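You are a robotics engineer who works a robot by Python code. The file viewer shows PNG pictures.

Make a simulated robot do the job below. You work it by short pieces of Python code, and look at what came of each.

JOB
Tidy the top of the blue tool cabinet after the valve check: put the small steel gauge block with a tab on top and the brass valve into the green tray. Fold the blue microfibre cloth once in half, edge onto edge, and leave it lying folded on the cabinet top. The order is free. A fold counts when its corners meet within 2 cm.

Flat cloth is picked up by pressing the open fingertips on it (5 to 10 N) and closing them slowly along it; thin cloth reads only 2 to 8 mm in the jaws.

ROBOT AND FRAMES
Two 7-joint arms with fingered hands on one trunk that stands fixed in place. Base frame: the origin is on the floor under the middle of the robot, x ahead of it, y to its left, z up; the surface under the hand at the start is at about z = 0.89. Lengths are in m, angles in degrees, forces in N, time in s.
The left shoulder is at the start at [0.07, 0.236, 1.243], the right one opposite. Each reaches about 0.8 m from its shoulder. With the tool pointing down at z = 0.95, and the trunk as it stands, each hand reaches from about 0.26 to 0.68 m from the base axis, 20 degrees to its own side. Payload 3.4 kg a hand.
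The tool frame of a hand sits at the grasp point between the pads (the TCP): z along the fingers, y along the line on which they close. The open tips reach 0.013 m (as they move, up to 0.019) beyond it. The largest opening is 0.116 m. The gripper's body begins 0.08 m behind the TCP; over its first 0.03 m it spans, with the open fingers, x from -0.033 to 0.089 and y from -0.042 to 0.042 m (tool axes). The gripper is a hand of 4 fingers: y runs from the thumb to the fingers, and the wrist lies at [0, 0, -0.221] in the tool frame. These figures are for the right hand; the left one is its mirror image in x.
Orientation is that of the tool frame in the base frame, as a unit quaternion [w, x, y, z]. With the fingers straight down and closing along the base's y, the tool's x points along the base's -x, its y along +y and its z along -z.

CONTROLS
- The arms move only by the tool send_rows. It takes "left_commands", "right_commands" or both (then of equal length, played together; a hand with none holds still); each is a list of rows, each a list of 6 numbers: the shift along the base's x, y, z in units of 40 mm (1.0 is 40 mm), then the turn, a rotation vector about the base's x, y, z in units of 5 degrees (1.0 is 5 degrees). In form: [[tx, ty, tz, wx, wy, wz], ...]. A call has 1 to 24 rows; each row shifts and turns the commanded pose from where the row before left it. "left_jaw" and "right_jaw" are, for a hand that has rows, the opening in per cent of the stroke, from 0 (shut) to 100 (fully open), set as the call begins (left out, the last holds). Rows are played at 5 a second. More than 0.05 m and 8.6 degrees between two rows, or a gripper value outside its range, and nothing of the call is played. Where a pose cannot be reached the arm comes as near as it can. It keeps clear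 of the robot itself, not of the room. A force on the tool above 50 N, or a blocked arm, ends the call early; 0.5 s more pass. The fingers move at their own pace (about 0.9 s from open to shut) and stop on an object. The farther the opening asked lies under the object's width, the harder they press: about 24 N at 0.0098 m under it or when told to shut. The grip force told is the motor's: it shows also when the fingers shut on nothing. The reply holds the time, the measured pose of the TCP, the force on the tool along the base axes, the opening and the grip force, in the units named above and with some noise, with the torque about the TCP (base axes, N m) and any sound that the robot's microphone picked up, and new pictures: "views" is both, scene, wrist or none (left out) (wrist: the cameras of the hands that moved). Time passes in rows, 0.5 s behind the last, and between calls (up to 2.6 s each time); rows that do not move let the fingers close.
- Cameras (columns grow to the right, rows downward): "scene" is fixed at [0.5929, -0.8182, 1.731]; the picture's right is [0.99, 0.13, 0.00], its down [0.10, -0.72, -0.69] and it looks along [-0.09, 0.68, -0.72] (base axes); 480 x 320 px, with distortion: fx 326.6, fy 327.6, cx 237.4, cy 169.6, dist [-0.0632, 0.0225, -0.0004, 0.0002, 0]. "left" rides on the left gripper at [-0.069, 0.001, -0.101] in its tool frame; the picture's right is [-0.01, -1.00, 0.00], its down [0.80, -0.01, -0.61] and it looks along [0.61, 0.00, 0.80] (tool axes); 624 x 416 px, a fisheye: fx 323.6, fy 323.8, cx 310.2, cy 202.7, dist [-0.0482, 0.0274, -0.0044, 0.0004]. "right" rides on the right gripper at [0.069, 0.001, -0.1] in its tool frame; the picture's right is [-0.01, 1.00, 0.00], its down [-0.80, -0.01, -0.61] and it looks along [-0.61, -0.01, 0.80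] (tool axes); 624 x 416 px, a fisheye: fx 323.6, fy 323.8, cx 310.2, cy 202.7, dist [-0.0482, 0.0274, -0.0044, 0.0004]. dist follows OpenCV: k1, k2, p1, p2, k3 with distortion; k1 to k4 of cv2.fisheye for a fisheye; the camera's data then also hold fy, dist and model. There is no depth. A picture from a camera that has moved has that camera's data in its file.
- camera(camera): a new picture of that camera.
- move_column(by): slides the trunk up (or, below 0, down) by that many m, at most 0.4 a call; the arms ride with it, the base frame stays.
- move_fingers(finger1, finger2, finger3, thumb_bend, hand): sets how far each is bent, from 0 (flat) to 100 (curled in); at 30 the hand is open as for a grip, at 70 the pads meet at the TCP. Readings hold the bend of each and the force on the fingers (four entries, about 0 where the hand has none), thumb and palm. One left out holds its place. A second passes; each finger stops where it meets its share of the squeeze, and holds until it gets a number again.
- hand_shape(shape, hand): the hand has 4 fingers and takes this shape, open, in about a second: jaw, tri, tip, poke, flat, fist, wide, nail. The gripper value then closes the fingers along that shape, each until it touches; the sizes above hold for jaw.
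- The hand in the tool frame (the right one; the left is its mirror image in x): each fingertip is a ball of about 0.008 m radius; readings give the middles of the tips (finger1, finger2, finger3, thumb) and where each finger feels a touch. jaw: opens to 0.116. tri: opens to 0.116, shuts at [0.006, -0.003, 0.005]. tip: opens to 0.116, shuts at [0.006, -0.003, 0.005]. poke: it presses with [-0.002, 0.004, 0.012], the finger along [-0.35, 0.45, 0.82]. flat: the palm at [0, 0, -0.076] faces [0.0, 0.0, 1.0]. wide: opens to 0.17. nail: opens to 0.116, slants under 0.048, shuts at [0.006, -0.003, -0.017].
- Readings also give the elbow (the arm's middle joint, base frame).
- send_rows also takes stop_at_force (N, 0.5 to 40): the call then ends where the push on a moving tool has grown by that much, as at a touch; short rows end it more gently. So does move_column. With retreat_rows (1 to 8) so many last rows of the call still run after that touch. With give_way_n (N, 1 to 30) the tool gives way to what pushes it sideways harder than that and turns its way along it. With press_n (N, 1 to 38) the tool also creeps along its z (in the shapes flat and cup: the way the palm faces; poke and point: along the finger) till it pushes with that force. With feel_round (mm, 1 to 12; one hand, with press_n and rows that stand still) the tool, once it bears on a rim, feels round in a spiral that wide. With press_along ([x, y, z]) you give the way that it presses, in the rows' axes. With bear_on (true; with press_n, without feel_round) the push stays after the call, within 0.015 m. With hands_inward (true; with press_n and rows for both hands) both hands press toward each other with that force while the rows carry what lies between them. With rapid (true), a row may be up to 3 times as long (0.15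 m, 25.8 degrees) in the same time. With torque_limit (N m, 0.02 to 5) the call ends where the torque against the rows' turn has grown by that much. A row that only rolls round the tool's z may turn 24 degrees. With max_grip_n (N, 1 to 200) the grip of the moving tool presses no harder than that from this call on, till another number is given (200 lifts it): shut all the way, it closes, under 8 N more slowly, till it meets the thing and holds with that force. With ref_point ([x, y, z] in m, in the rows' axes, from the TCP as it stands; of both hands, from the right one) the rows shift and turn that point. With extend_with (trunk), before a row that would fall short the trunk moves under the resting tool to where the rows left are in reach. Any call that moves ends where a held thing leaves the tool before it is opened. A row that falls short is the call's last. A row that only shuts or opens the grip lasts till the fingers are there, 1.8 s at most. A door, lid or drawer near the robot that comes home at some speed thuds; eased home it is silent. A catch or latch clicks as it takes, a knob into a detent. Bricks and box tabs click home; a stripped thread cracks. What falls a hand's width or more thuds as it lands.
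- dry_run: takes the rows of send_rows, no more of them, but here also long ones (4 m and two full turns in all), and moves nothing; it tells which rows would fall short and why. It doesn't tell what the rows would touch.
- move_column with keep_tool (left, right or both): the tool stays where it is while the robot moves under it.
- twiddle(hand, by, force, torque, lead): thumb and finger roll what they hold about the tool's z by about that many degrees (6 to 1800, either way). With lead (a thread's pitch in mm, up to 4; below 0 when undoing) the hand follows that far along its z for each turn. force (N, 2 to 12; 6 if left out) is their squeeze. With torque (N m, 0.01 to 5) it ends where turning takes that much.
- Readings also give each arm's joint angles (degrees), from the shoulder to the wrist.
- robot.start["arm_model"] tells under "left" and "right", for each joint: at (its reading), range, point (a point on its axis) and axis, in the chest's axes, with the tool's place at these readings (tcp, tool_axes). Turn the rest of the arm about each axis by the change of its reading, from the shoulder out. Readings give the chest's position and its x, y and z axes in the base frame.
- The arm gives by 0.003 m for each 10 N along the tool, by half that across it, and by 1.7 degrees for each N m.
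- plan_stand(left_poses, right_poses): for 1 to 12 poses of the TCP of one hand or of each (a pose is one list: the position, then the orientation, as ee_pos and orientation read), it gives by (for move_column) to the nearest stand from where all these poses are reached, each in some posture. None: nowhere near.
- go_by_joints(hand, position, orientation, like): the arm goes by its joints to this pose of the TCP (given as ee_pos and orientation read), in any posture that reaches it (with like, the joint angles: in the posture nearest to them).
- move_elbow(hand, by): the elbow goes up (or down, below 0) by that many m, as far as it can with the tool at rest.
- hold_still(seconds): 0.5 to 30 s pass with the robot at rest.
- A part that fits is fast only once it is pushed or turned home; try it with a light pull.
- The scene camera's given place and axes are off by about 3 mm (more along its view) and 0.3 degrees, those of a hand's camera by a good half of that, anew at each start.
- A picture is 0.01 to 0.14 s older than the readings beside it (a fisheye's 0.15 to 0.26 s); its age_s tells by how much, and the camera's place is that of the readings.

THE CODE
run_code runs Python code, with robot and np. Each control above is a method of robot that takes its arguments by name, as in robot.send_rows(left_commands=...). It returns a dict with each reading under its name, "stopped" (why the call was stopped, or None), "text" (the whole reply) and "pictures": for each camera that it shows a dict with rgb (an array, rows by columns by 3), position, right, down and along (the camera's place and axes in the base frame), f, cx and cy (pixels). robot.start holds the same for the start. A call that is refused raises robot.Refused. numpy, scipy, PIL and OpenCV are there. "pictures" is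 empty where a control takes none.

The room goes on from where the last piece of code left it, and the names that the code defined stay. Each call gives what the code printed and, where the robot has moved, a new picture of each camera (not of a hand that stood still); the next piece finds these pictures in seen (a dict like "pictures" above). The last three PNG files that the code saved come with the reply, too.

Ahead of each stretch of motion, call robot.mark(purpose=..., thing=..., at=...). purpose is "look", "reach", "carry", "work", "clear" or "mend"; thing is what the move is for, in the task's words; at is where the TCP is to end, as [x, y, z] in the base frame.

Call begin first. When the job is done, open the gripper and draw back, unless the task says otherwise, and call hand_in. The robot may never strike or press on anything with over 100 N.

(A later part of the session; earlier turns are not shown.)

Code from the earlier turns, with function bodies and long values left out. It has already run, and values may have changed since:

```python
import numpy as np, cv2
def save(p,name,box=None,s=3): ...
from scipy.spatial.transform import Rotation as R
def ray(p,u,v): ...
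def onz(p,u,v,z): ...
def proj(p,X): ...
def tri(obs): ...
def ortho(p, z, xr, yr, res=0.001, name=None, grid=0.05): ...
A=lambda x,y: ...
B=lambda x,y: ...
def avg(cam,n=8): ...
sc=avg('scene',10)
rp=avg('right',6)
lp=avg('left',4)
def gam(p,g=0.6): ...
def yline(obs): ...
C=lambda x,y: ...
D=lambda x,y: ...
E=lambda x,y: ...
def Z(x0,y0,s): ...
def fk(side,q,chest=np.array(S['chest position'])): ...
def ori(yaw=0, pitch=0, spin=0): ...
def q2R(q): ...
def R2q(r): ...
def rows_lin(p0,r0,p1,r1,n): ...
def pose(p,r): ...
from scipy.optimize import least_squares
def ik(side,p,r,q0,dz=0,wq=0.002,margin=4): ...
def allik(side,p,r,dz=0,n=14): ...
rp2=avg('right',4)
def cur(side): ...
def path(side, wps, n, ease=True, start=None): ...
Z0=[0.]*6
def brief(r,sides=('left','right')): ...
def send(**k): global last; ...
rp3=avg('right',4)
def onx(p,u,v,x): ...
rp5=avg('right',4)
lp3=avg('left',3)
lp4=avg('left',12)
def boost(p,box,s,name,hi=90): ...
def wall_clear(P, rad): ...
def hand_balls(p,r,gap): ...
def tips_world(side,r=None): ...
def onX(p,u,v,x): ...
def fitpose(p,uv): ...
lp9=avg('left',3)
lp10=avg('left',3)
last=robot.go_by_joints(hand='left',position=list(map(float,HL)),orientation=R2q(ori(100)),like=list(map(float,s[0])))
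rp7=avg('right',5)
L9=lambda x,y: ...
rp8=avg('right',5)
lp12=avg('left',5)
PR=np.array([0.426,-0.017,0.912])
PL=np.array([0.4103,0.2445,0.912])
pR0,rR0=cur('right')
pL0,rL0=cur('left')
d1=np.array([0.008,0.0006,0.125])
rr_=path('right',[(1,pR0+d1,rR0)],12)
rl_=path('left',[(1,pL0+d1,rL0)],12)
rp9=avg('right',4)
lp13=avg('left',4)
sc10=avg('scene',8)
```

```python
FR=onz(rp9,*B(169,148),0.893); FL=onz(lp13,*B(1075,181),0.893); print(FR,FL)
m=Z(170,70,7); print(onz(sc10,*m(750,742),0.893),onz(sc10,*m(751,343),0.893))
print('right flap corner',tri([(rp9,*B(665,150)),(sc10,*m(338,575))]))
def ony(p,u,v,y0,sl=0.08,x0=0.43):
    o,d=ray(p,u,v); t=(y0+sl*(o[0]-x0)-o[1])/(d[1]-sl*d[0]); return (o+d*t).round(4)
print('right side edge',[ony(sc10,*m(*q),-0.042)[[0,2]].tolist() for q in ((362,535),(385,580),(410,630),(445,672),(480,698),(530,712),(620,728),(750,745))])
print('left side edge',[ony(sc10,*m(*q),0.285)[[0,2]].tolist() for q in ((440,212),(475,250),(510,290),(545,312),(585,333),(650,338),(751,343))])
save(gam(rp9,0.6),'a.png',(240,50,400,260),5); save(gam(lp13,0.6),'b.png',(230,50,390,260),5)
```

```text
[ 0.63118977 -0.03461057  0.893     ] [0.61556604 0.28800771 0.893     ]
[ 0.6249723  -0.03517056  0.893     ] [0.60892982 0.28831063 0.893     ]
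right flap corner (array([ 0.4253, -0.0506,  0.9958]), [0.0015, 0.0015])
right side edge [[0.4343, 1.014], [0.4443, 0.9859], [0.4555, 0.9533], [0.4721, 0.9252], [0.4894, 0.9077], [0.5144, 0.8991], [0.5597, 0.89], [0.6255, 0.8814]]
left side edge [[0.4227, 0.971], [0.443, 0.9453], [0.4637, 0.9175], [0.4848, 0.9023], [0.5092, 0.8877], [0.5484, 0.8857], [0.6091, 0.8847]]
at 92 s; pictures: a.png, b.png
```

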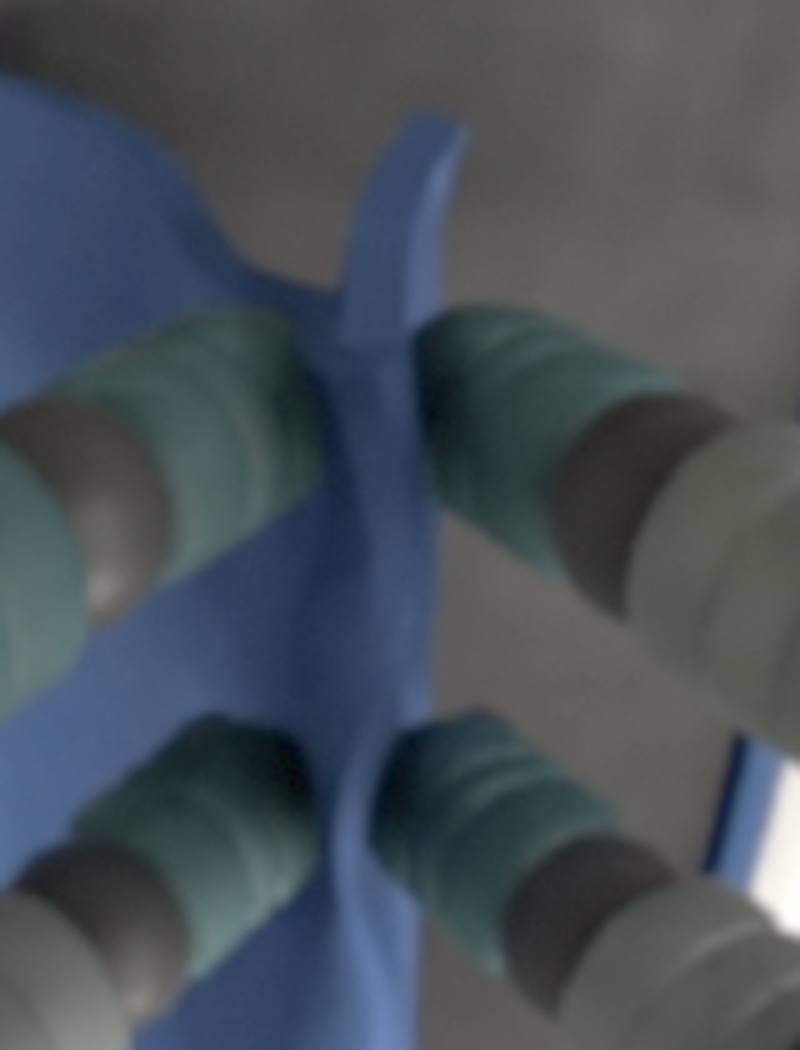

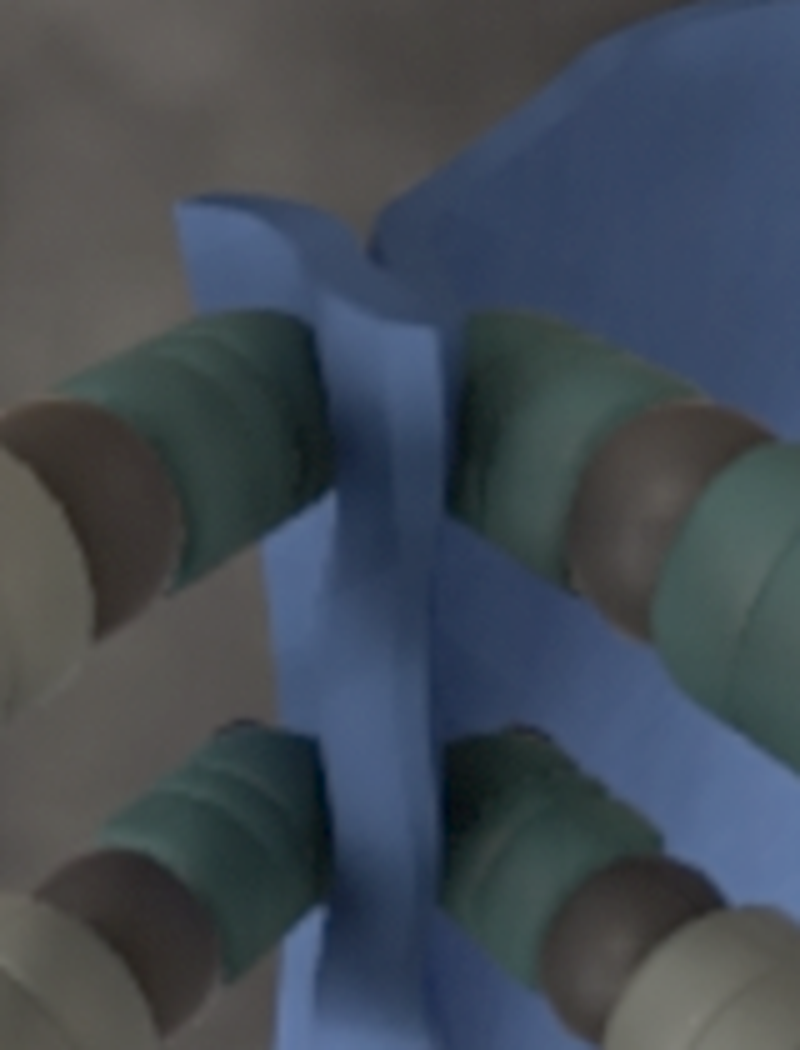

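```python
def toolcam(p,side,r=None):
    r=r or last
    Rm=q2R(r[side+'_orientation']).as_matrix(); t=np.array(r[side+'_ee_pos']); q=dict(p)
    q['position']=Rm.T@(p['position']-t)
    for k_ in('right','down','along'): q[k_]=Rm.T@p[k_]
    return q
tl=toolcam(lp13,'left'); tr=toolcam(rp9,'right')
zl=Z(230,50,5); zr=Z(240,50,5)
for x in (-0.029,-0.032):
    print('left',x,[onx(tl,*zl(*q),x)[1:].tolist() for q in ((178,205),(260,215),(320,265),(410,315),(400,285),(375,245))])
for x in (0.027,0.031,0.035):
    print('right',x,[onx(tr,*zr(*q),x)[1:].tolist() for q in ((445,122),(395,200),(378,345))])

# own 2D strip model, to see how a turned-over hem behaves for several stiffnesses
def strip_sim(lg,phases,mu=0.35,N=66,Ltot=0.325,X0=None,dt=1e-4,rec=None):
    pass
```

```text
left -0.029 [[0.0201, 0.0221], [0.0133, 0.019], [0.0081, 0.007], [0.0018, -0.0028], [0.0025, 0.0029], [0.0043, 0.0115]]
left -0.032 [[0.0188, 0.0125], [0.0125, 0.0096], [0.0077, -0.0014], [0.0019, -0.0105], [0.0025, -0.0052], [0.0042, 0.0027]]
right 0.027 [[0.0088, 0.0649], [0.003, 0.0366], [0.0011, 0.0027]]
right 0.031 [[0.0079, 0.0493], [0.0027, 0.0237], [0.001, -0.007]]
right 0.035 [[0.0071, 0.0337], [0.0024, 0.0107], [0.0009, -0.0168]]
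at 92 s; pictures: none, as the robot has not moved
```

```python
pR,rR=cur('right'); pL,rL=cur('left')
ER=np.array([0.573,-0.004,0.938]); EL=np.array([0.554,0.256,0.938])
def arc(p0,E,r):
    f=lambda a,z:[p0[0]+(E[0]-p0[0])*a,p0[1]+(E[1]-p0[1])*a,z]
    return [(0.25,f(0.3,1.021),r),(0.58,f(0.66,0.992),r),(0.85,f(0.91,0.958),r),(1,E,r)]
rr_=path('right',arc(pR,ER,rR),20); rl_=path('left',arc(pL,EL,rL),20)
d=robot.dry_run(right_commands=rr_,left_commands=rl_)['text']; print(d); assert d.startswith('every')
robot.mark(purpose='work',thing='blue microfibre cloth',at=list(map(float,ER)))
send(right_commands=rr_+[Z0],left_commands=rl_+[Z0])
rp10=avg('right',4); lp14=avg('left',4); sc11=avg('scene',8)
save(gam(rp10,0.7),'a.png',None,2); save(gam(lp14,0.7),'b.png',None,2); save(gam(sc11,0.7),'c.png',(190,90,310,200),9)
```

```text
every row is in reach
left fingertips at the last pose, as now bent (base frame): [[0.543, 0.273, 0.933], [0.548, 0.235, 0.933], [0.566, 0.238, 0.933], [0.559, 0.275, 0.934]]
right fingertips at the last pose, as now bent (base frame): [[0.563, -0.025, 0.932], [0.563, 0.013, 0.932], [0.581, 0.015, 0.933], [0.581, -0.022, 0.932]]
t 97.3 stopped None
left pos [0.5532, 0.2553, 0.9381] q [-0.001, 0.755, -0.655, 0.002] F [-0.2, 1.0, -0.6] gap 0.002 grip 13.9 ff [0.1, 0.1, 0.0, 0.1, 0.0, 0.0] 
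   j [100.5, 43.4, -92.6, 78.2, -83.7, 95.7, 42.9] el [0.2837, 0.4038, 1.125] 
   tips [[-0.0185, 0.0086, 0.0054], [0.0197, 0.0082, 0.0054], [0.0192, -0.0093, 0.0047], [-0.018, -0.0091, 0.0042]]
right pos [0.5725, -0.0067, 0.9385] q [-0.002, 0.73, -0.684, -0.001] F [-0.6, 0.9, -0.3] gap 0.0 grip 13.8 ff [0.0, 0.0, 0.0, 0.0, 0.0, 0.0] 
   j [99.2, -0.2, -91.6, 46.2, -82.3, 94.8, 43.1] el [0.34, -0.2073, 1.1329] 
   tips [[0.0195, 0.0107, 0.0052], [-0.0191, 0.0095, 0.0052], [-0.0191, -0.0085, 0.005], [0.018, -0.0068, 0.0038]]
["left joints allow a turn about the tool's z of: [210.0, -130.0]", "right joints allow a turn about the tool's z of: [130.0, -210.0]", 'chest position: [0.0038, 0.0007, 1.087]']
at 98 s; pictures: scene, right, left, a.png, b.png, c.png
```

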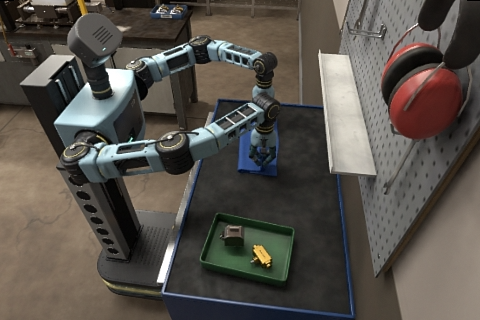

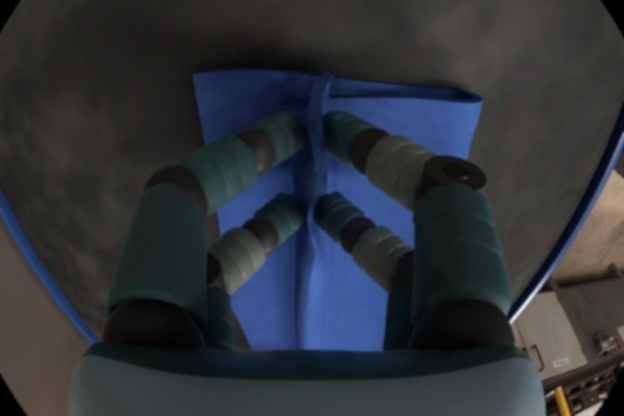

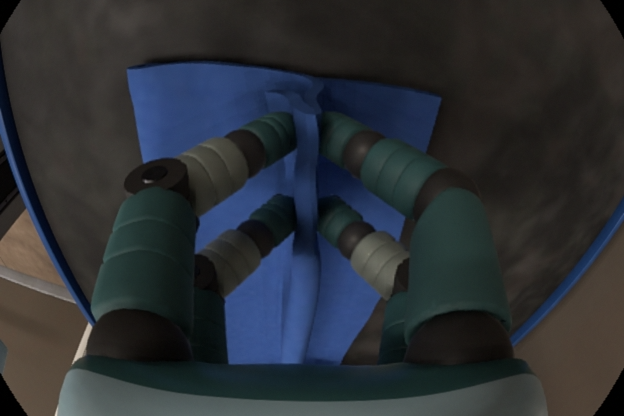

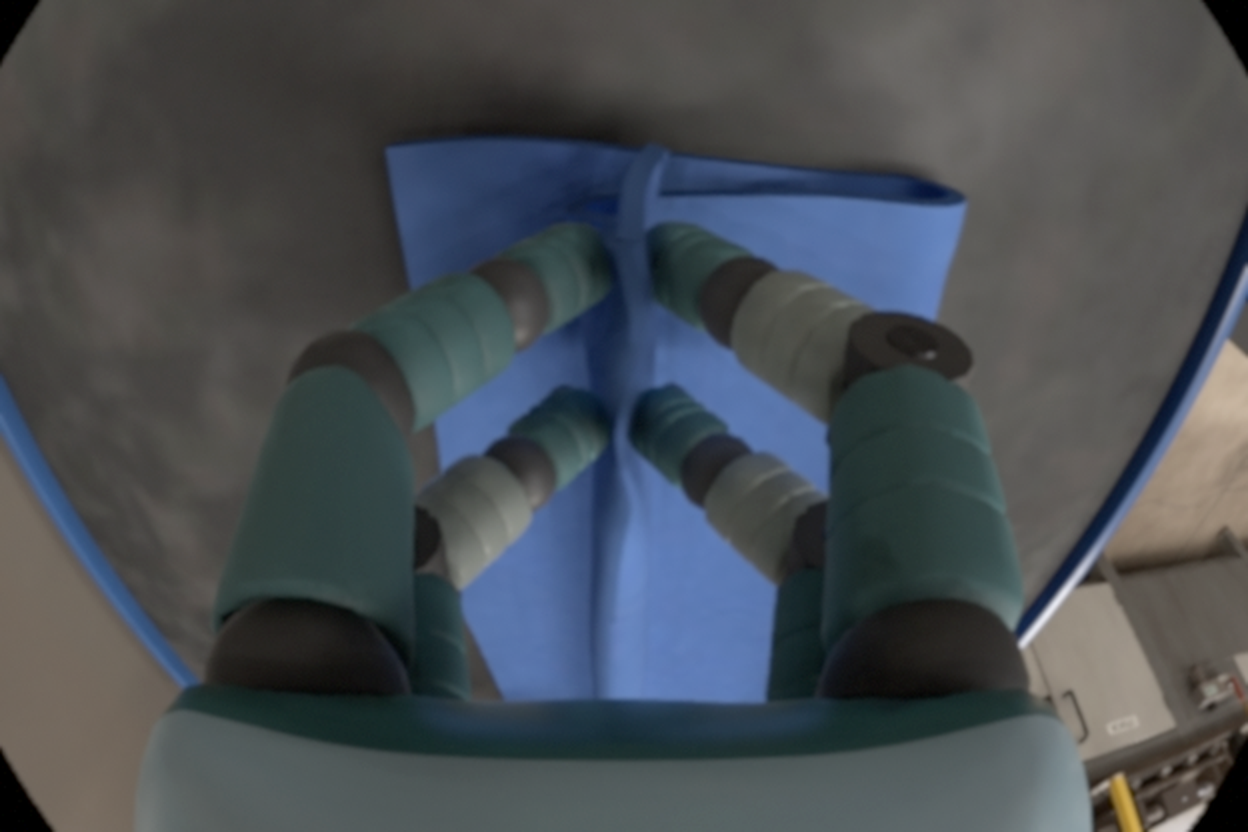

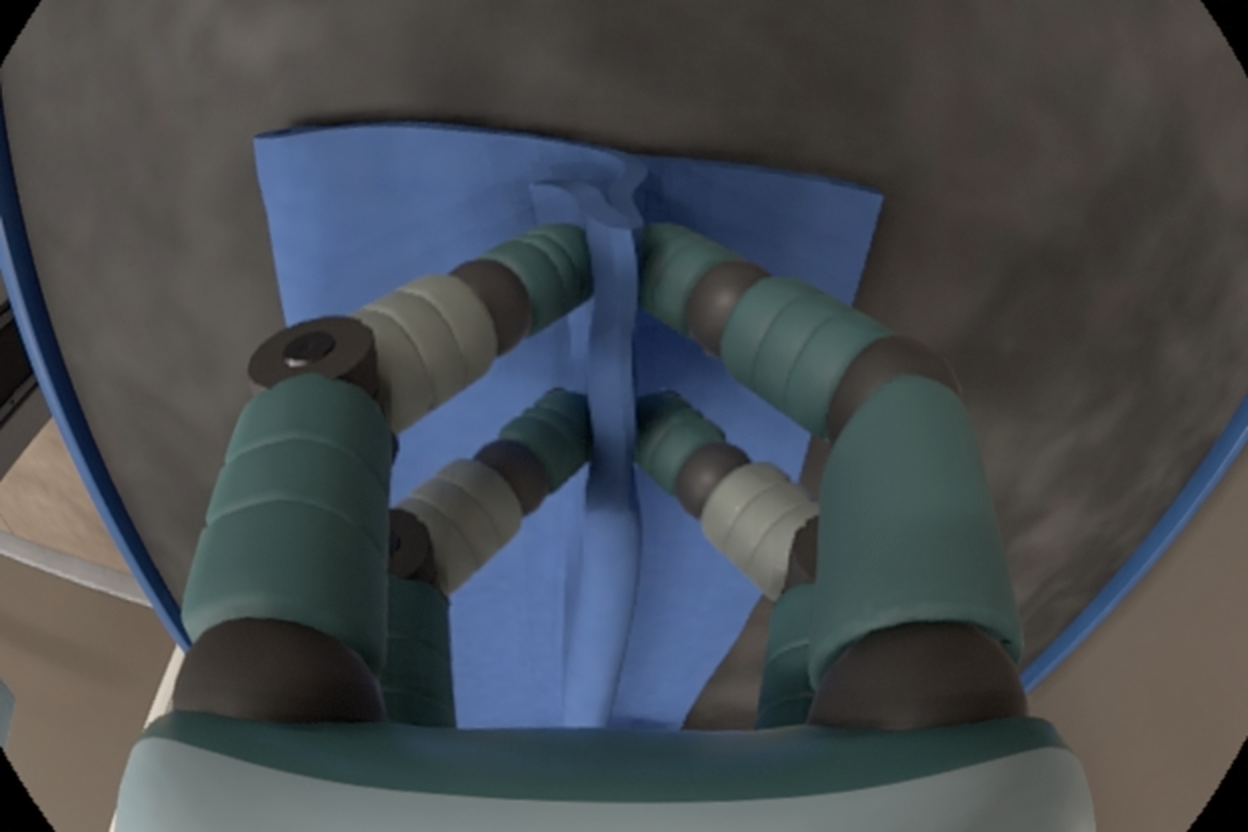

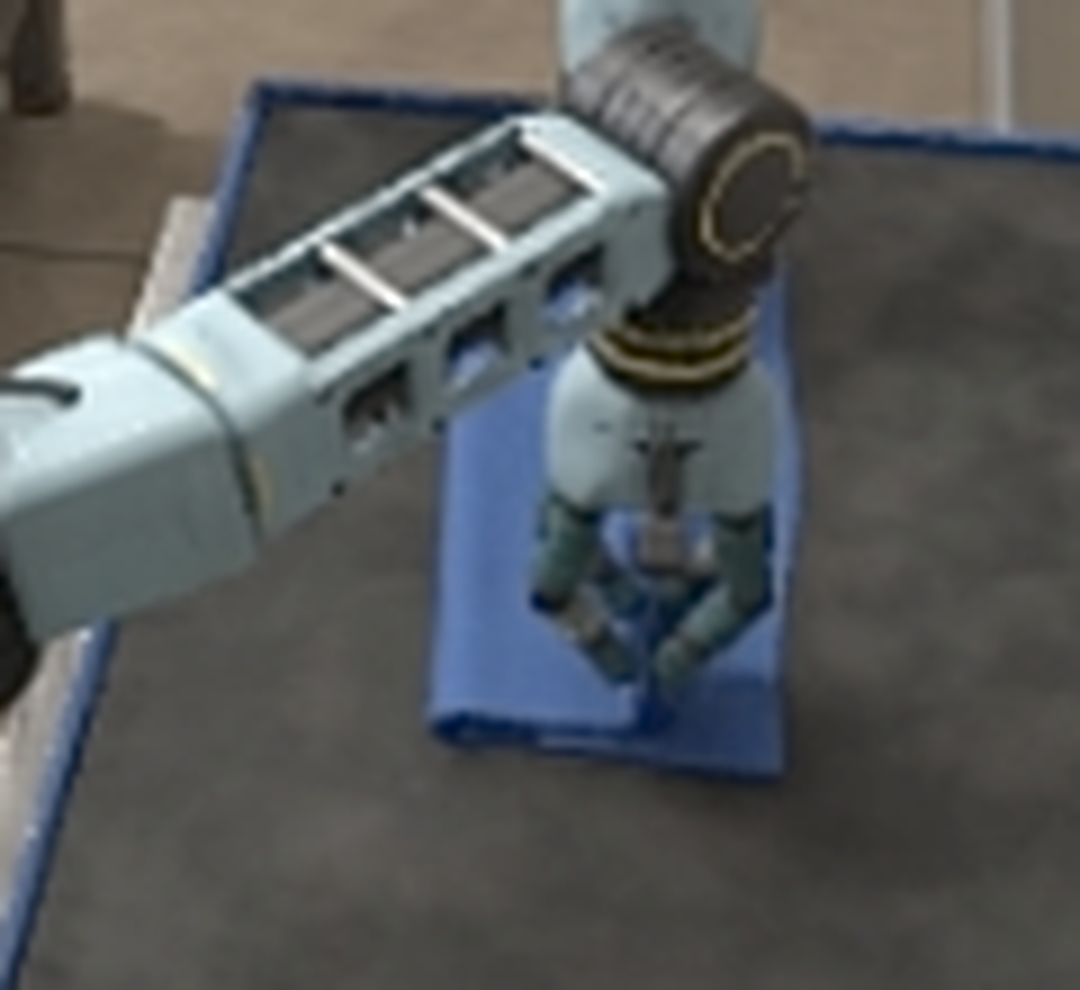

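```python
n9=Z(190,90,9)
print('far corners',onz(rp10,*B(386,149),0.893),onz(lp14,*B(884,194),0.893))
print('fold right',tri([(rp10,*B(967,200)),(sc11,*n9(428,718))]),onz(rp10,*B(967,200),0.90))
print('fold left',onz(lp14,*B(254,137),0.90),onz(lp14,*B(254,137),0.897))
print('right loop bottom',onz(rp10,*B(910,175),0.891),'top',[onz(rp10,*B(930,206),z).round(4) for z in (0.90,0.905,0.91)])
print('left flap tip',tri([(lp14,*B(531,183)),(lp13,*B(531,181))]))
ortho(gam(rp10,0.7),0.895,(0.44,0.66),(-0.08,0.06),0.0002,'a.png',0.02)
ortho(gam(lp14,0.7),0.895,(0.44,0.66),(0.18,0.32),0.0002,'b.png',0.02)
save(gam(rp10,0.6),'c.png',(380,65,500,125),10)
```

```text
far corners [ 0.63003344 -0.03572942  0.893     ] [0.61361418 0.2876751  0.893     ]
fold right (array([ 0.4872, -0.0338,  0.8999]), [0.0032, 0.0032]) [ 0.49059524 -0.03593154  0.9       ]
fold left [0.45965574 0.28515843 0.9       ] [0.45786303 0.28433757 0.897     ]
right loop bottom [ 0.50337528 -0.0371452   0.891     ] top [array([ 0.5006, -0.0326,  0.9   ]), array([ 0.5034, -0.034 ,  0.905 ]), array([ 0.5062, -0.0355,  0.91  ])]
left flap tip (array([ 1.8031,  4.8693, 14.831 ]), [0.0595, 0.0595])
at 98 s; pictures: a.png, b.png, c.png
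```

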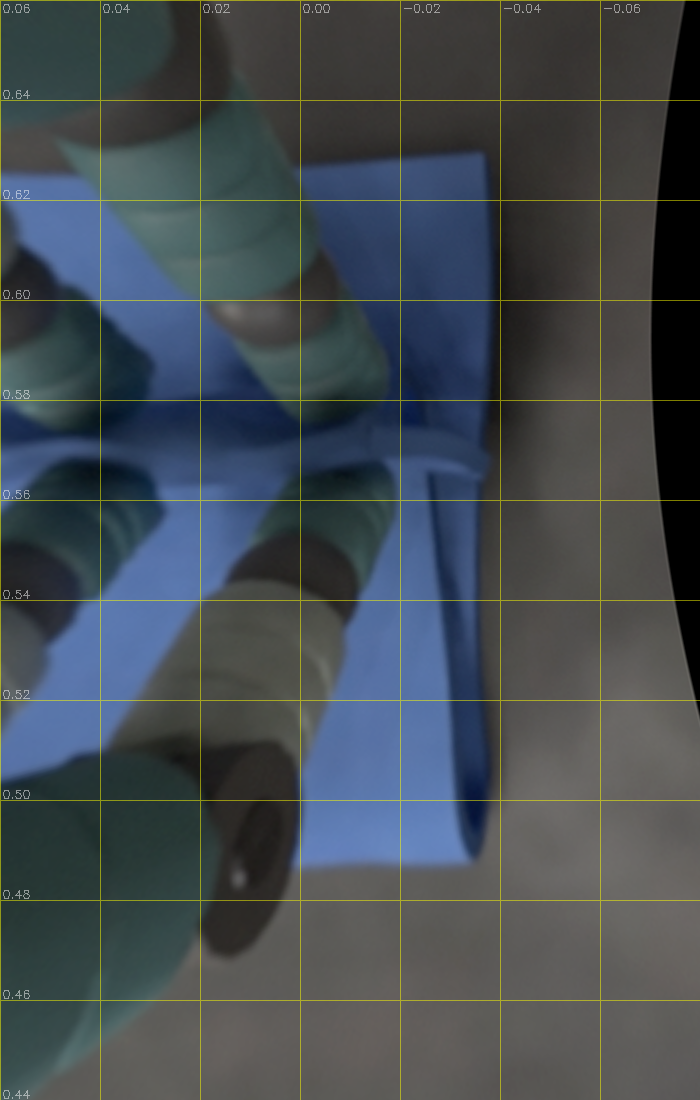

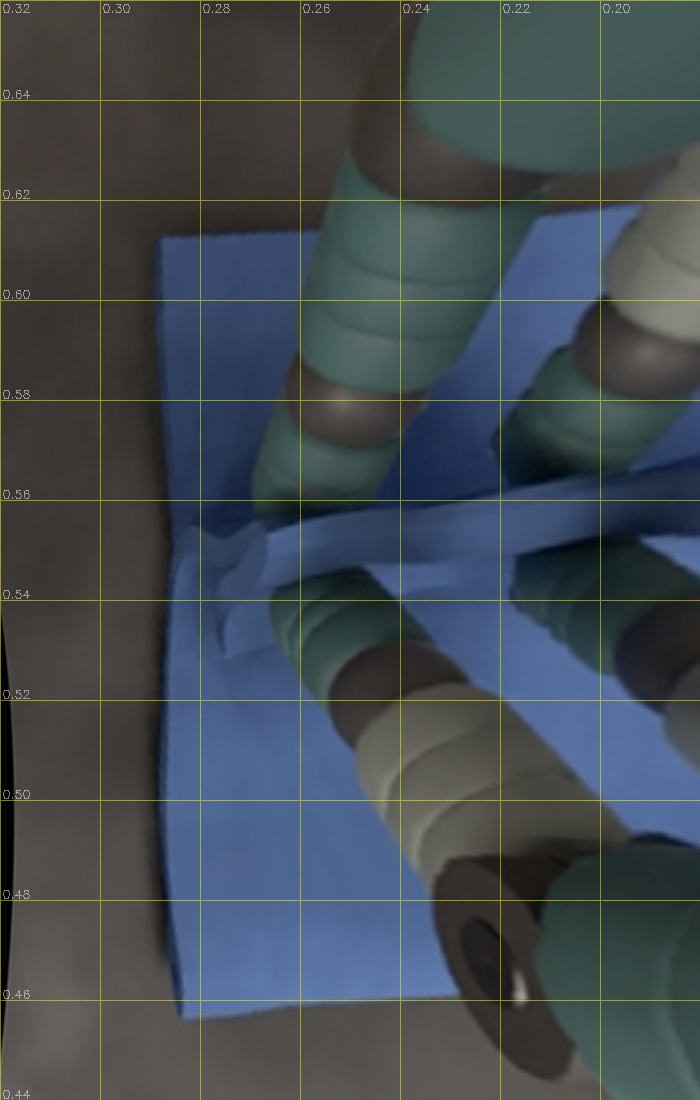

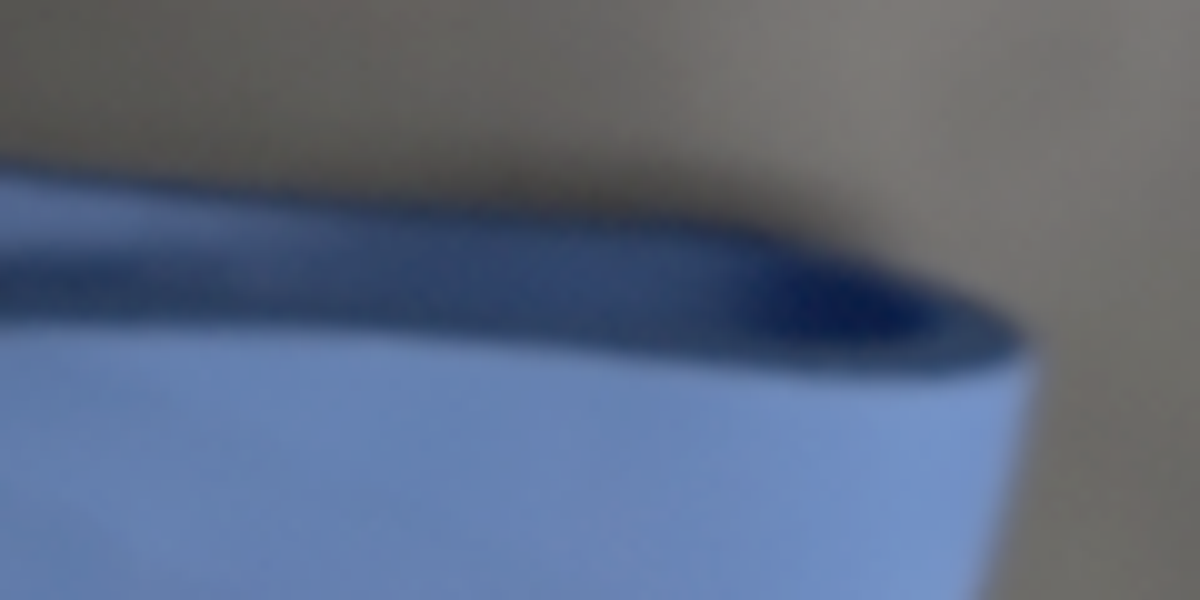

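```python
for a_,b_ in (((428,718),(783,775)),((436,600),(790,590)),((446,440),(803,440))):
    A_=onz(sc11,*n9(*a_),0.898); B_=onz(sc11,*n9(*b_),0.893); print(A_.round(4),B_.round(4),(B_-A_)[0].round(4))
# small bundle adjustment of the three cameras' mounts from the cloth corners and other fixed points
obs=[ # point, picture, cam, pixel
('NR',rp,'r',B(974,130)),('NR',rp2,'r',B(825,417)),('NR',rp3,'r',B(822,644)),('NR',rp5,'r',B(464,618)),('NR',rp8,'r',(379.5,58.5)),('NR',sc,'s',A(241,516)),('NR',lp12,'l',B(486,696)),
('NL',lp,'l',B(472,375)),('NL',lp12,'l',B(476,134)),('NL',lp3,'l',(206,281)),('NL',sc,'s',A(291,237)),
('FR',lp4,'l',B(810,424)),('FR',rp7,'r',B(574,359)),('FR',lp9,'l',L9(571,386)),('FR',sc,'s',A(698,532)),('FR',lp10,'l',(360,196.5)),
('FL',lp4,'l',B(38,451)),('FL',rp7,'r',B(161,39)),('FL',lp12,'l',B(1238,303)),('FL',sc,'s',A(676,248)),('FL',rp,'r',B(1150,466)),
('fr',rp9,'r',B(169,148)),('fr',rp10,'r',B(386,149)),('fr',sc10,'s',m(750,742)),
('fl',lp13,'l',B(1075,181)),('fl',lp14,'l',B(884,194)),('fl',sc10,'s',m(751,343))]
names=['NR','NL','FR','FL','fr','fl']
X0=np.array([[.387,-.055],[.366,.271],[.709,-.028],[.69,.297],[.63,-.035],[.615,.288]])
def corr(p,e):
    Rm=np.array([p['right'],p['down'],p['along']]).T; q=dict(p)
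    q['position']=p['position']+Rm@e[:3]; R2=Rm@R.from_rotvec(e[3:]).as_matrix()
    q['right'],q['down'],q['along']=R2.T; return q
def resid(x):
    E_={'s':x[0:6],'r':x[6:12],'l':x[12:18]}; P=x[19:].reshape(-1,2); out=[]
    for nm,p,c_,uv in obs:
        out+=list((proj(corr(p,E_[c_]),np.r_[P[names.index(nm)],x[18]])[0]-uv)/(0.7 if c_=='s' else 1.5))
    sg=np.r_[[0.003]*3,[0.005]*3]
    return np.r_[out,x[:6]/sg,x[6:12]/(sg*.6),x[12:18]/(sg*.6),(x[18]-0.893)/0.002]
s_=least_squares(resid,np.r_[np.zeros(18),0.893,X0.ravel()],loss='soft_l1'); x=s_.x
EC={'s':x[0:6],'r':x[6:12],'l':x[12:18]}; ZC=x[18]; PP=x[19:].reshape(-1,2)
print({k_:v.round(4) for k_,v in EC.items()},ZC); print(PP.round(4)); print(np.abs(s_.fun[:2*len(obs)]).round(1))
print('sides',np.linalg.norm(PP[0]-PP[2]),np.linalg.norm(PP[1]-PP[3]),np.linalg.norm(PP[0]-PP[1]),np.linalg.norm(PP[2]-PP[3]))
cR=lambda p:corr(p,EC['r']); cL=lambda p:corr(p,EC['l']); cS=lambda p:corr(p,EC['s'])
print('right',onz(cR(rp10),*B(386,149),ZC),onz(cR(rp10),*B(967,200),ZC+0.004),tri([(cR(rp10),*B(967,200)),(cS(sc11),*n9(428,718))]))
print('left',onz(cL(lp14),*B(884,194),ZC),onz(cL(lp14),*B(254,137),ZC+0.004))
```

```text
[ 0.4846 -0.0287  0.898 ] [ 0.6244 -0.0357  0.893 ] 0.1399
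[0.4788 0.0375 0.898 ] [0.6219 0.0682 0.893 ] 0.143
[0.4699 0.1362 0.898 ] [0.6228 0.1629 0.893 ] 0.1529
{'s': array([ 0.0006, -0.0001, -0.0008,  0.0014,  0.0034,  0.0031]), 'r': array([-0.    ,  0.0018, -0.0003, -0.0014, -0.    ,  0.0014]), 'l': array([ 0.0027, -0.0004,  0.0025,  0.0004,  0.0015, -0.0009])} 0.8954779257152838
[[ 0.3867 -0.0534]
 [ 0.3684  0.2699]
 [ 0.7079 -0.0298]
 [ 0.6909  0.2946]
 [ 0.6296 -0.0345]
 [ 0.6144  0.2882]]
[0.1 0.8 0.1 0.  1.2 1.2 0.2 1.  0.  0.1 0.7 0.1 0.2 0.3 0.2 0.1 0.2 0.3
 1.3 0.3 0.2 0.6 0.7 1.1 0.4 0.1 0.1 0.  0.2 0.9 2.1 0.3 0.6 0.2 0.2 0.2
 0.4 0.6 0.5 0.  0.1 0.1 0.1 0.7 0.1 0.3 0.1 0.2 0.1 0.1 0.1 0.  0.2 0.1]
sides 0.32199124628187514 0.32339513972248407 0.3238010309499057 0.32490799828911643
right [ 0.62949902 -0.0346447   0.89547793] [ 0.4892046  -0.03385981  0.89947793] (array([ 0.4909, -0.0342,  0.9049]), [0.0017, 0.0017])
left [0.61430747 0.28817423 0.89547793] [0.46367649 0.28475065 0.89947793]
at 98 s; pictures: none, as the robot has not moved
```

```python
pR,rR=cur('right'); pL,rL=cur('left')
def back(p0,E,r):
    f=lambda a,z:[p0[0]+(E[0]-p0[0])*a,p0[1]+(E[1]-p0[1])*a,z]
    return [(0.28,f(0.23,0.984),r),(0.58,f(0.5,1.02),r),(1,E,r)]
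ER=np.array([0.395,-0.014,1.027]); EL=np.array([0.387,0.247,1.029])
rr_=path('right',back(pR,ER,rR),16); rl_=path('left',back(pL,EL,rL),16)
d=robot.dry_run(right_commands=rr_,left_commands=rl_)['text']; print(d); assert d.startswith('every')
robot.mark(purpose='mend',thing='blue microfibre cloth',at=list(map(float,ER)))
send(right_commands=rr_+[Z0],left_commands=rl_+[Z0])
rp11=avg('right',4); lp15=avg('left',4); sc12=avg('scene',8)
save(gam(rp11,0.7),'a.png',None,2); save(gam(lp15,0.7),'b.png',None,2); save(gam(sc12,0.7),'c.png',(170,70,330,200),7)
```

```text
every row is in reach
left fingertips at the last pose, as now bent (base frame): [[0.376, 0.265, 1.023], [0.381, 0.227, 1.023], [0.399, 0.23, 1.024], [0.393, 0.267, 1.025]]
right fingertips at the last pose, as now bent (base frame): [[0.386, -0.032, 1.021], [0.385, 0.006, 1.021], [0.403, 0.007, 1.021], [0.404, -0.03, 1.021]]
t 101.7 stopped None
left pos [0.3875, 0.2465, 1.0278] q [-0.001, 0.755, -0.655, 0.002] F [-0.5, -0.4, -1.6] gap 0.002 grip 14.0 ff [0.0, 0.0, 0.1, 0.1, 0.1, 0.0] 
   j [113.8, 63.8, -85.4, 116.2, -68.6, 107.9, 64.3] el [0.2035, 0.4677, 1.1452] 
   tips [[-0.0185, 0.0086, 0.0054], [0.0197, 0.0082, 0.0054], [0.0192, -0.0093, 0.0047], [-0.018, -0.0091, 0.0042]]
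right pos [0.395, -0.0126, 1.0259] q [-0.003, 0.729, -0.684, -0.001] F [-0.7, 0.2, -0.6] gap 0.0 grip 14.1 ff [0.1, 0.0, 0.0, 0.0, 0.0, 0.0] 
   j [109.2, 19.8, -81.6, 97.7, -69.9, 101.4, 77.8] el [0.3223, -0.3021, 1.1747] 
   tips [[0.0195, 0.0107, 0.0052], [-0.0191, 0.0095, 0.0052], [-0.0191, -0.0085, 0.005], [0.018, -0.0068, 0.0038]]
["left joints allow a turn about the tool's z of: [230.0, -110.0]", "right joints allow a turn about the tool's z of: [140.0, -250.0]", 'chest position: [0.0023, 0.0022, 1.0854]']
at 102 s; pictures: scene, right, left, a.png, b.png, c.png
```

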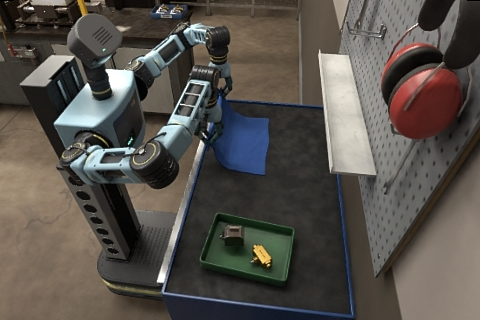

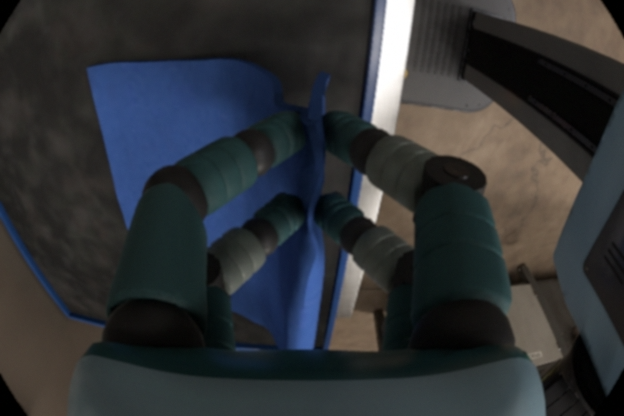

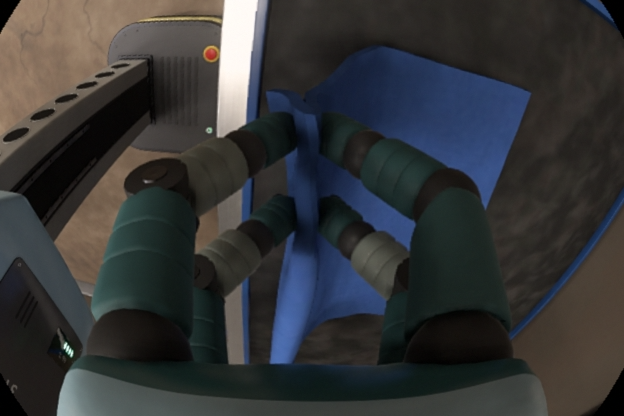

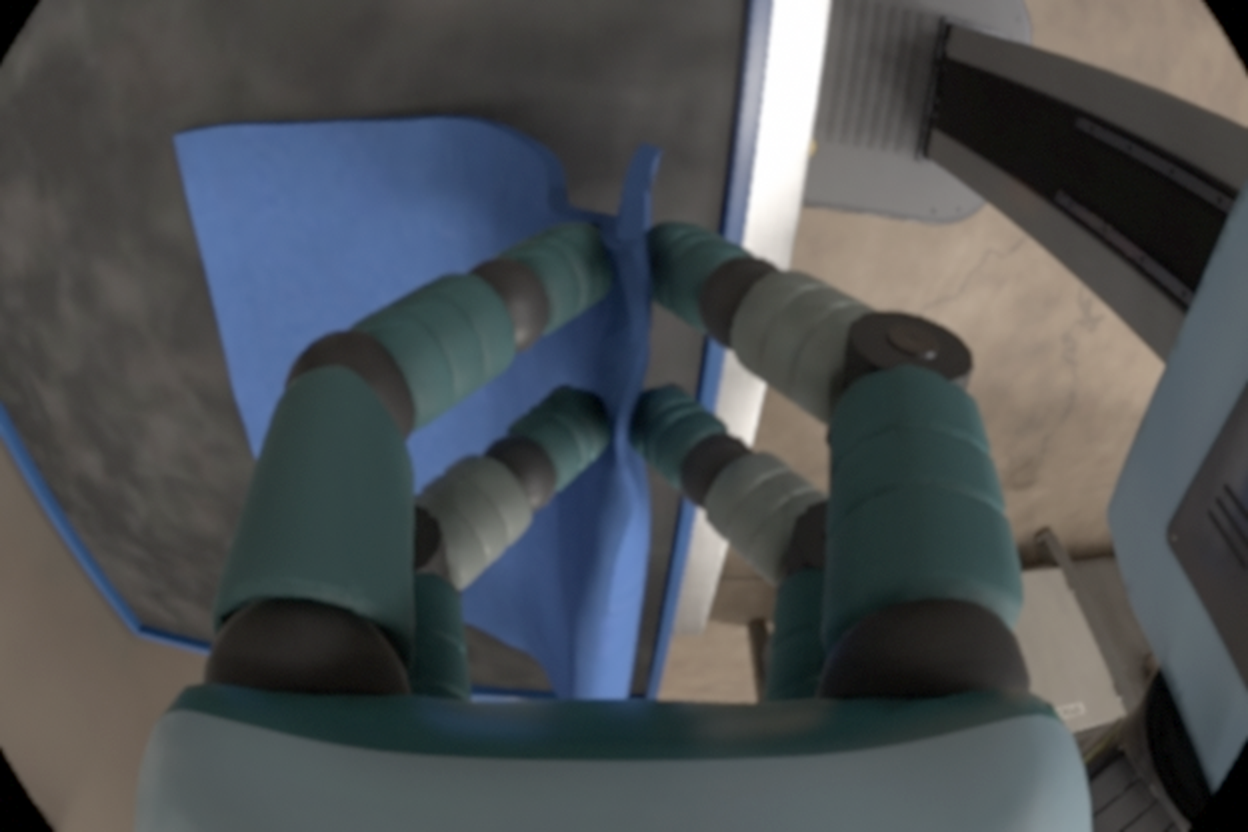

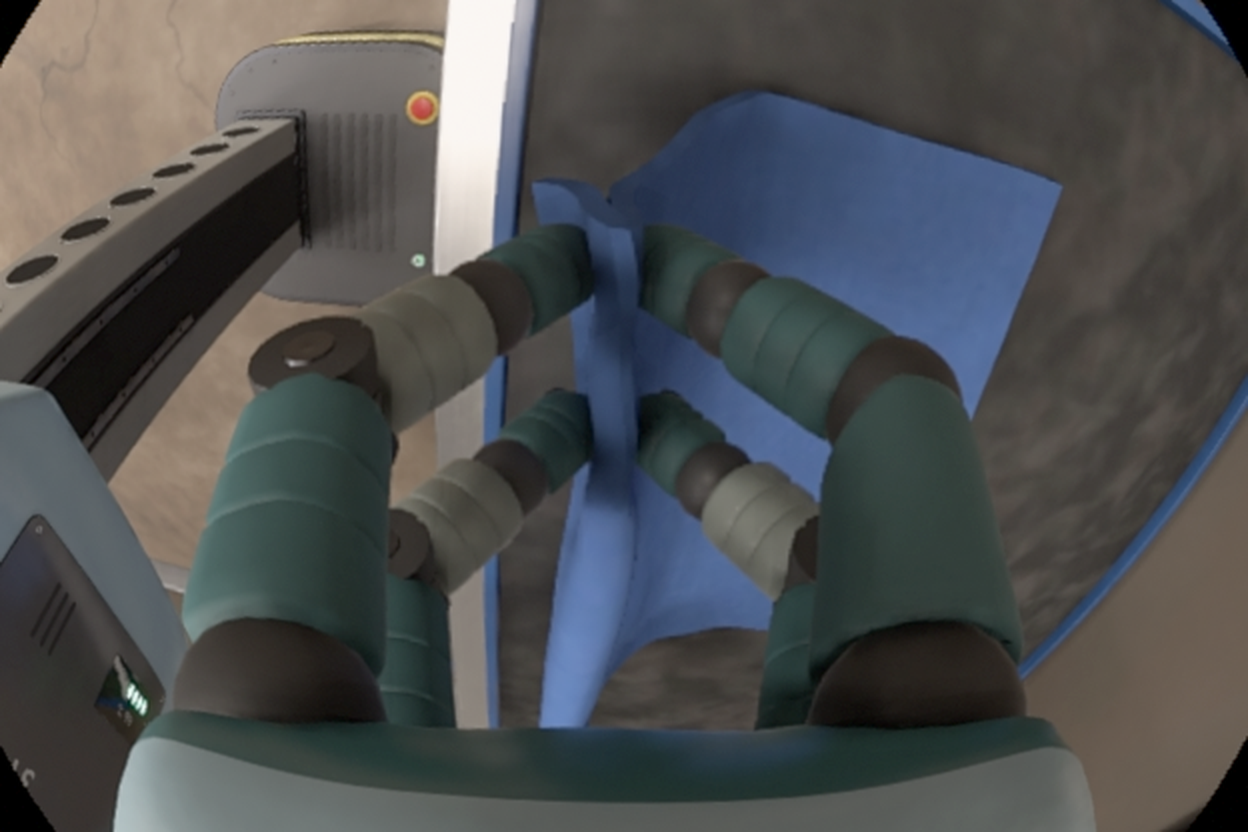

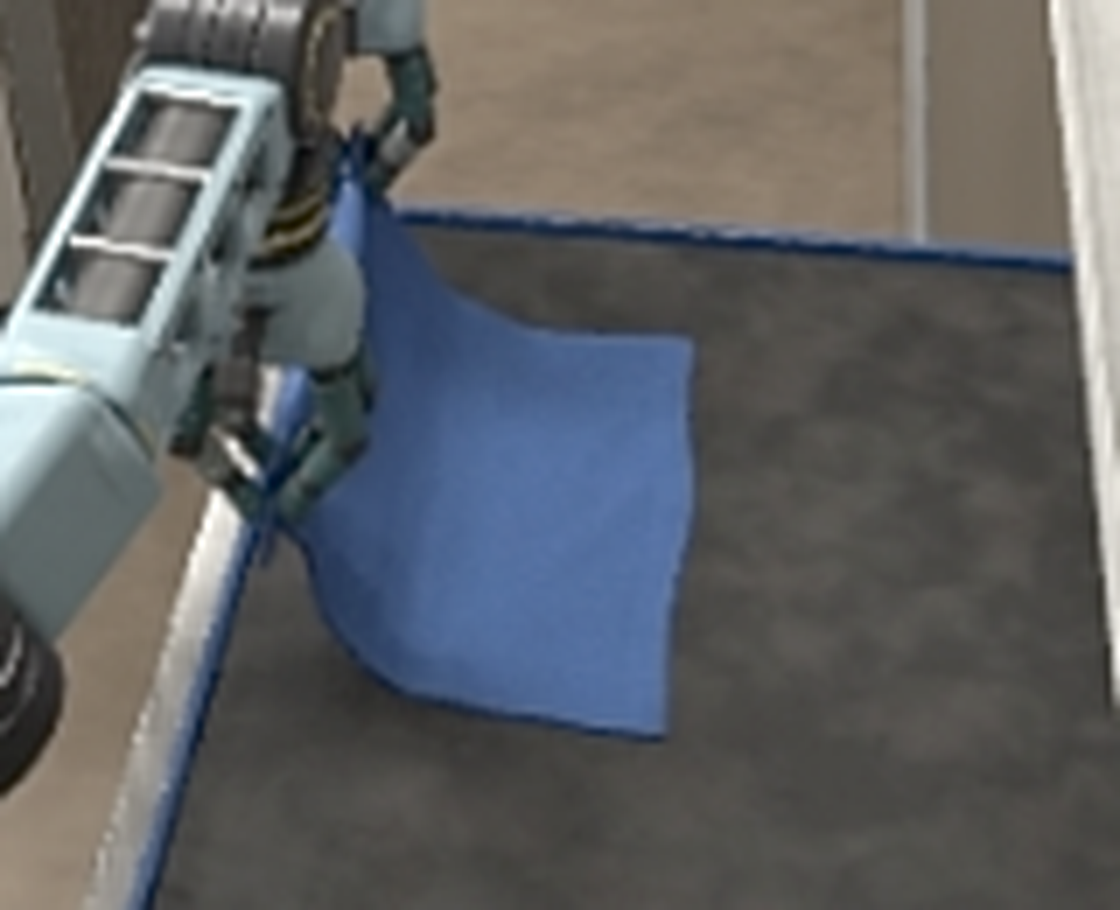

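```python
FR=onz(cR(rp11),*B(174,135),ZC); FL=onz(cL(lp15),*B(1062,186),ZC); print(FR,FL,onz(cS(sc12),*m(666,736),ZC),onz(cS(sc12),*m(693,341),ZC))
pR,rR=cur('right'); pL,rL=cur('left')
xR=FR[0]-0.0015; xL=FL[0]+0.0015
def W(xf,y0,y1,xi,h,t): return [xf+xi,y0+(y1-y0)*t,0.898+h]
yR1=FR[1]+0.0285; yL1=FL[1]-0.0315
print(yR1,yL1,yL1-yR1)
wR=[(0.22,W(xR,pR[1],yR1,-0.170,0.104,0.2),rR),(0.55,W(xR,pR[1],yR1,-0.128,0.080,0.6),rR),(0.85,W(xR,pR[1],yR1,-0.090,0.043,0.9),rR),(1,W(xR,pR[1],yR1,-0.076,0.029,1),rR)]
wL=[(0.22,W(xL,pL[1],yL1,-0.168,0.109,0.2),rL),(0.55,W(xL,pL[1],yL1,-0.123,0.083,0.6),rL),(0.85,W(xL,pL[1],yL1,-0.083,0.044,0.9),rL),(1,W(xL,pL[1],yL1,-0.068,0.029,1),rL)]
print([np.round(w[1],4) for w in wR]);print([np.round(w[1],4) for w in wL])
rr_=path('right',wR,20); rl_=path('left',wL,20)
d=robot.dry_run(right_commands=rr_,left_commands=rl_)['text']; print(d)
```

```text
[ 0.58629809 -0.03515575  0.89547793] [0.57872551 0.28775424 0.89547793] [ 0.58743369 -0.0366418   0.89547793] [0.58025215 0.28592502 0.89547793]
-0.00665574919442043 0.25625424158791243 0.26290999078233285
[array([ 0.4148, -0.0114,  1.002 ]), array([ 0.4568, -0.009 ,  0.978 ]), array([ 0.4948, -0.0073,  0.941 ]), array([ 0.5088, -0.0067,  0.927 ])]
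[array([0.4122, 0.2485, 1.007 ]), array([0.4572, 0.2524, 0.981 ]), array([0.4972, 0.2553, 0.942 ]), array([0.5122, 0.2563, 0.927 ])]
every row is in reach
left fingertips at the last pose, as now bent (base frame): [[0.501, 0.275, 0.923], [0.506, 0.237, 0.923], [0.524, 0.239, 0.923], [0.518, 0.277, 0.924]]
right fingertips at the last pose, as now bent (base frame): [[0.5, -0.026, 0.922], [0.499, 0.012, 0.922], [0.517, 0.013, 0.922], [0.518, -0.024, 0.922]]
at 102 s; pictures: scene
```

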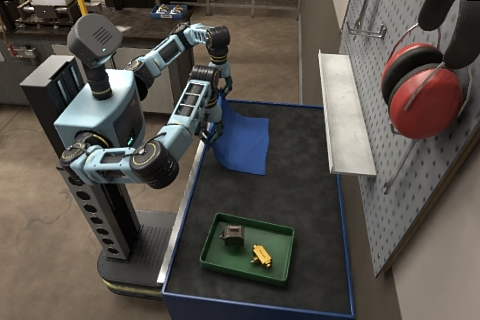

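```python
for w,dy in ((wR,0.0007),(wL,-0.001)):
    for q in w: q[1][1]+=dy*q[0]
rr_=path('right',wR,20); rl_=path('left',wL,20)
robot.mark(purpose='work',thing='blue microfibre cloth',at=list(map(float,wR[-1][1])))
send(right_commands=rr_+[Z0],left_commands=rl_+[Z0])
rp12=avg('right',4); lp16=avg('left',4); sc13=avg('scene',8)
save(gam(rp12,0.7),'a.png',None,2); save(gam(lp16,0.7),'b.png',None,2); save(gam(sc13,0.7),'c.png',(190,90,310,200),9)
```

```text
t 106.6 stopped None
left pos [0.5107, 0.2558, 0.9283] q [-0.001, 0.755, -0.655, 0.002] F [-0.7, -1.0, -0.7] gap 0.0021 grip 13.8 ff [0.0, 0.0, 0.1, 0.0, 0.0, 0.0] 
   j [99.8, 51.2, -92.1, 92.1, -83.9, 95.0, 49.1] el [0.2619, 0.4327, 1.1201] 
   tips [[-0.0185, 0.0086, 0.0054], [0.0197, 0.0082, 0.0054], [0.0192, -0.0093, 0.0047], [-0.018, -0.0091, 0.0042]]
right pos [0.5085, -0.0051, 0.927] q [-0.002, 0.73, -0.684, -0.001] F [1.3, 1.3, 0.6] gap 0.0 grip 14.0 ff [0.0, 0.1, 0.0, 0.0, 0.1, 0.0] 
   j [99.0, 11.8, -91.3, 74.3, -81.8, 92.6, 59.0] el [0.3378, -0.2662, 1.1337] 
   tips [[0.0195, 0.0107, 0.0052], [-0.0191, 0.0095, 0.0052], [-0.0191, -0.0085, 0.005], [0.018, -0.0068, 0.0038]]
["left joints allow a turn about the tool's z of: [220.0, -120.0]", "right joints allow a turn about the tool's z of: [110.0, -230.0]", 'chest position: [0.0043, 0.0011, 1.0876]']
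at 107 s; pictures: scene, right, left, a.png, b.png, c.png
```

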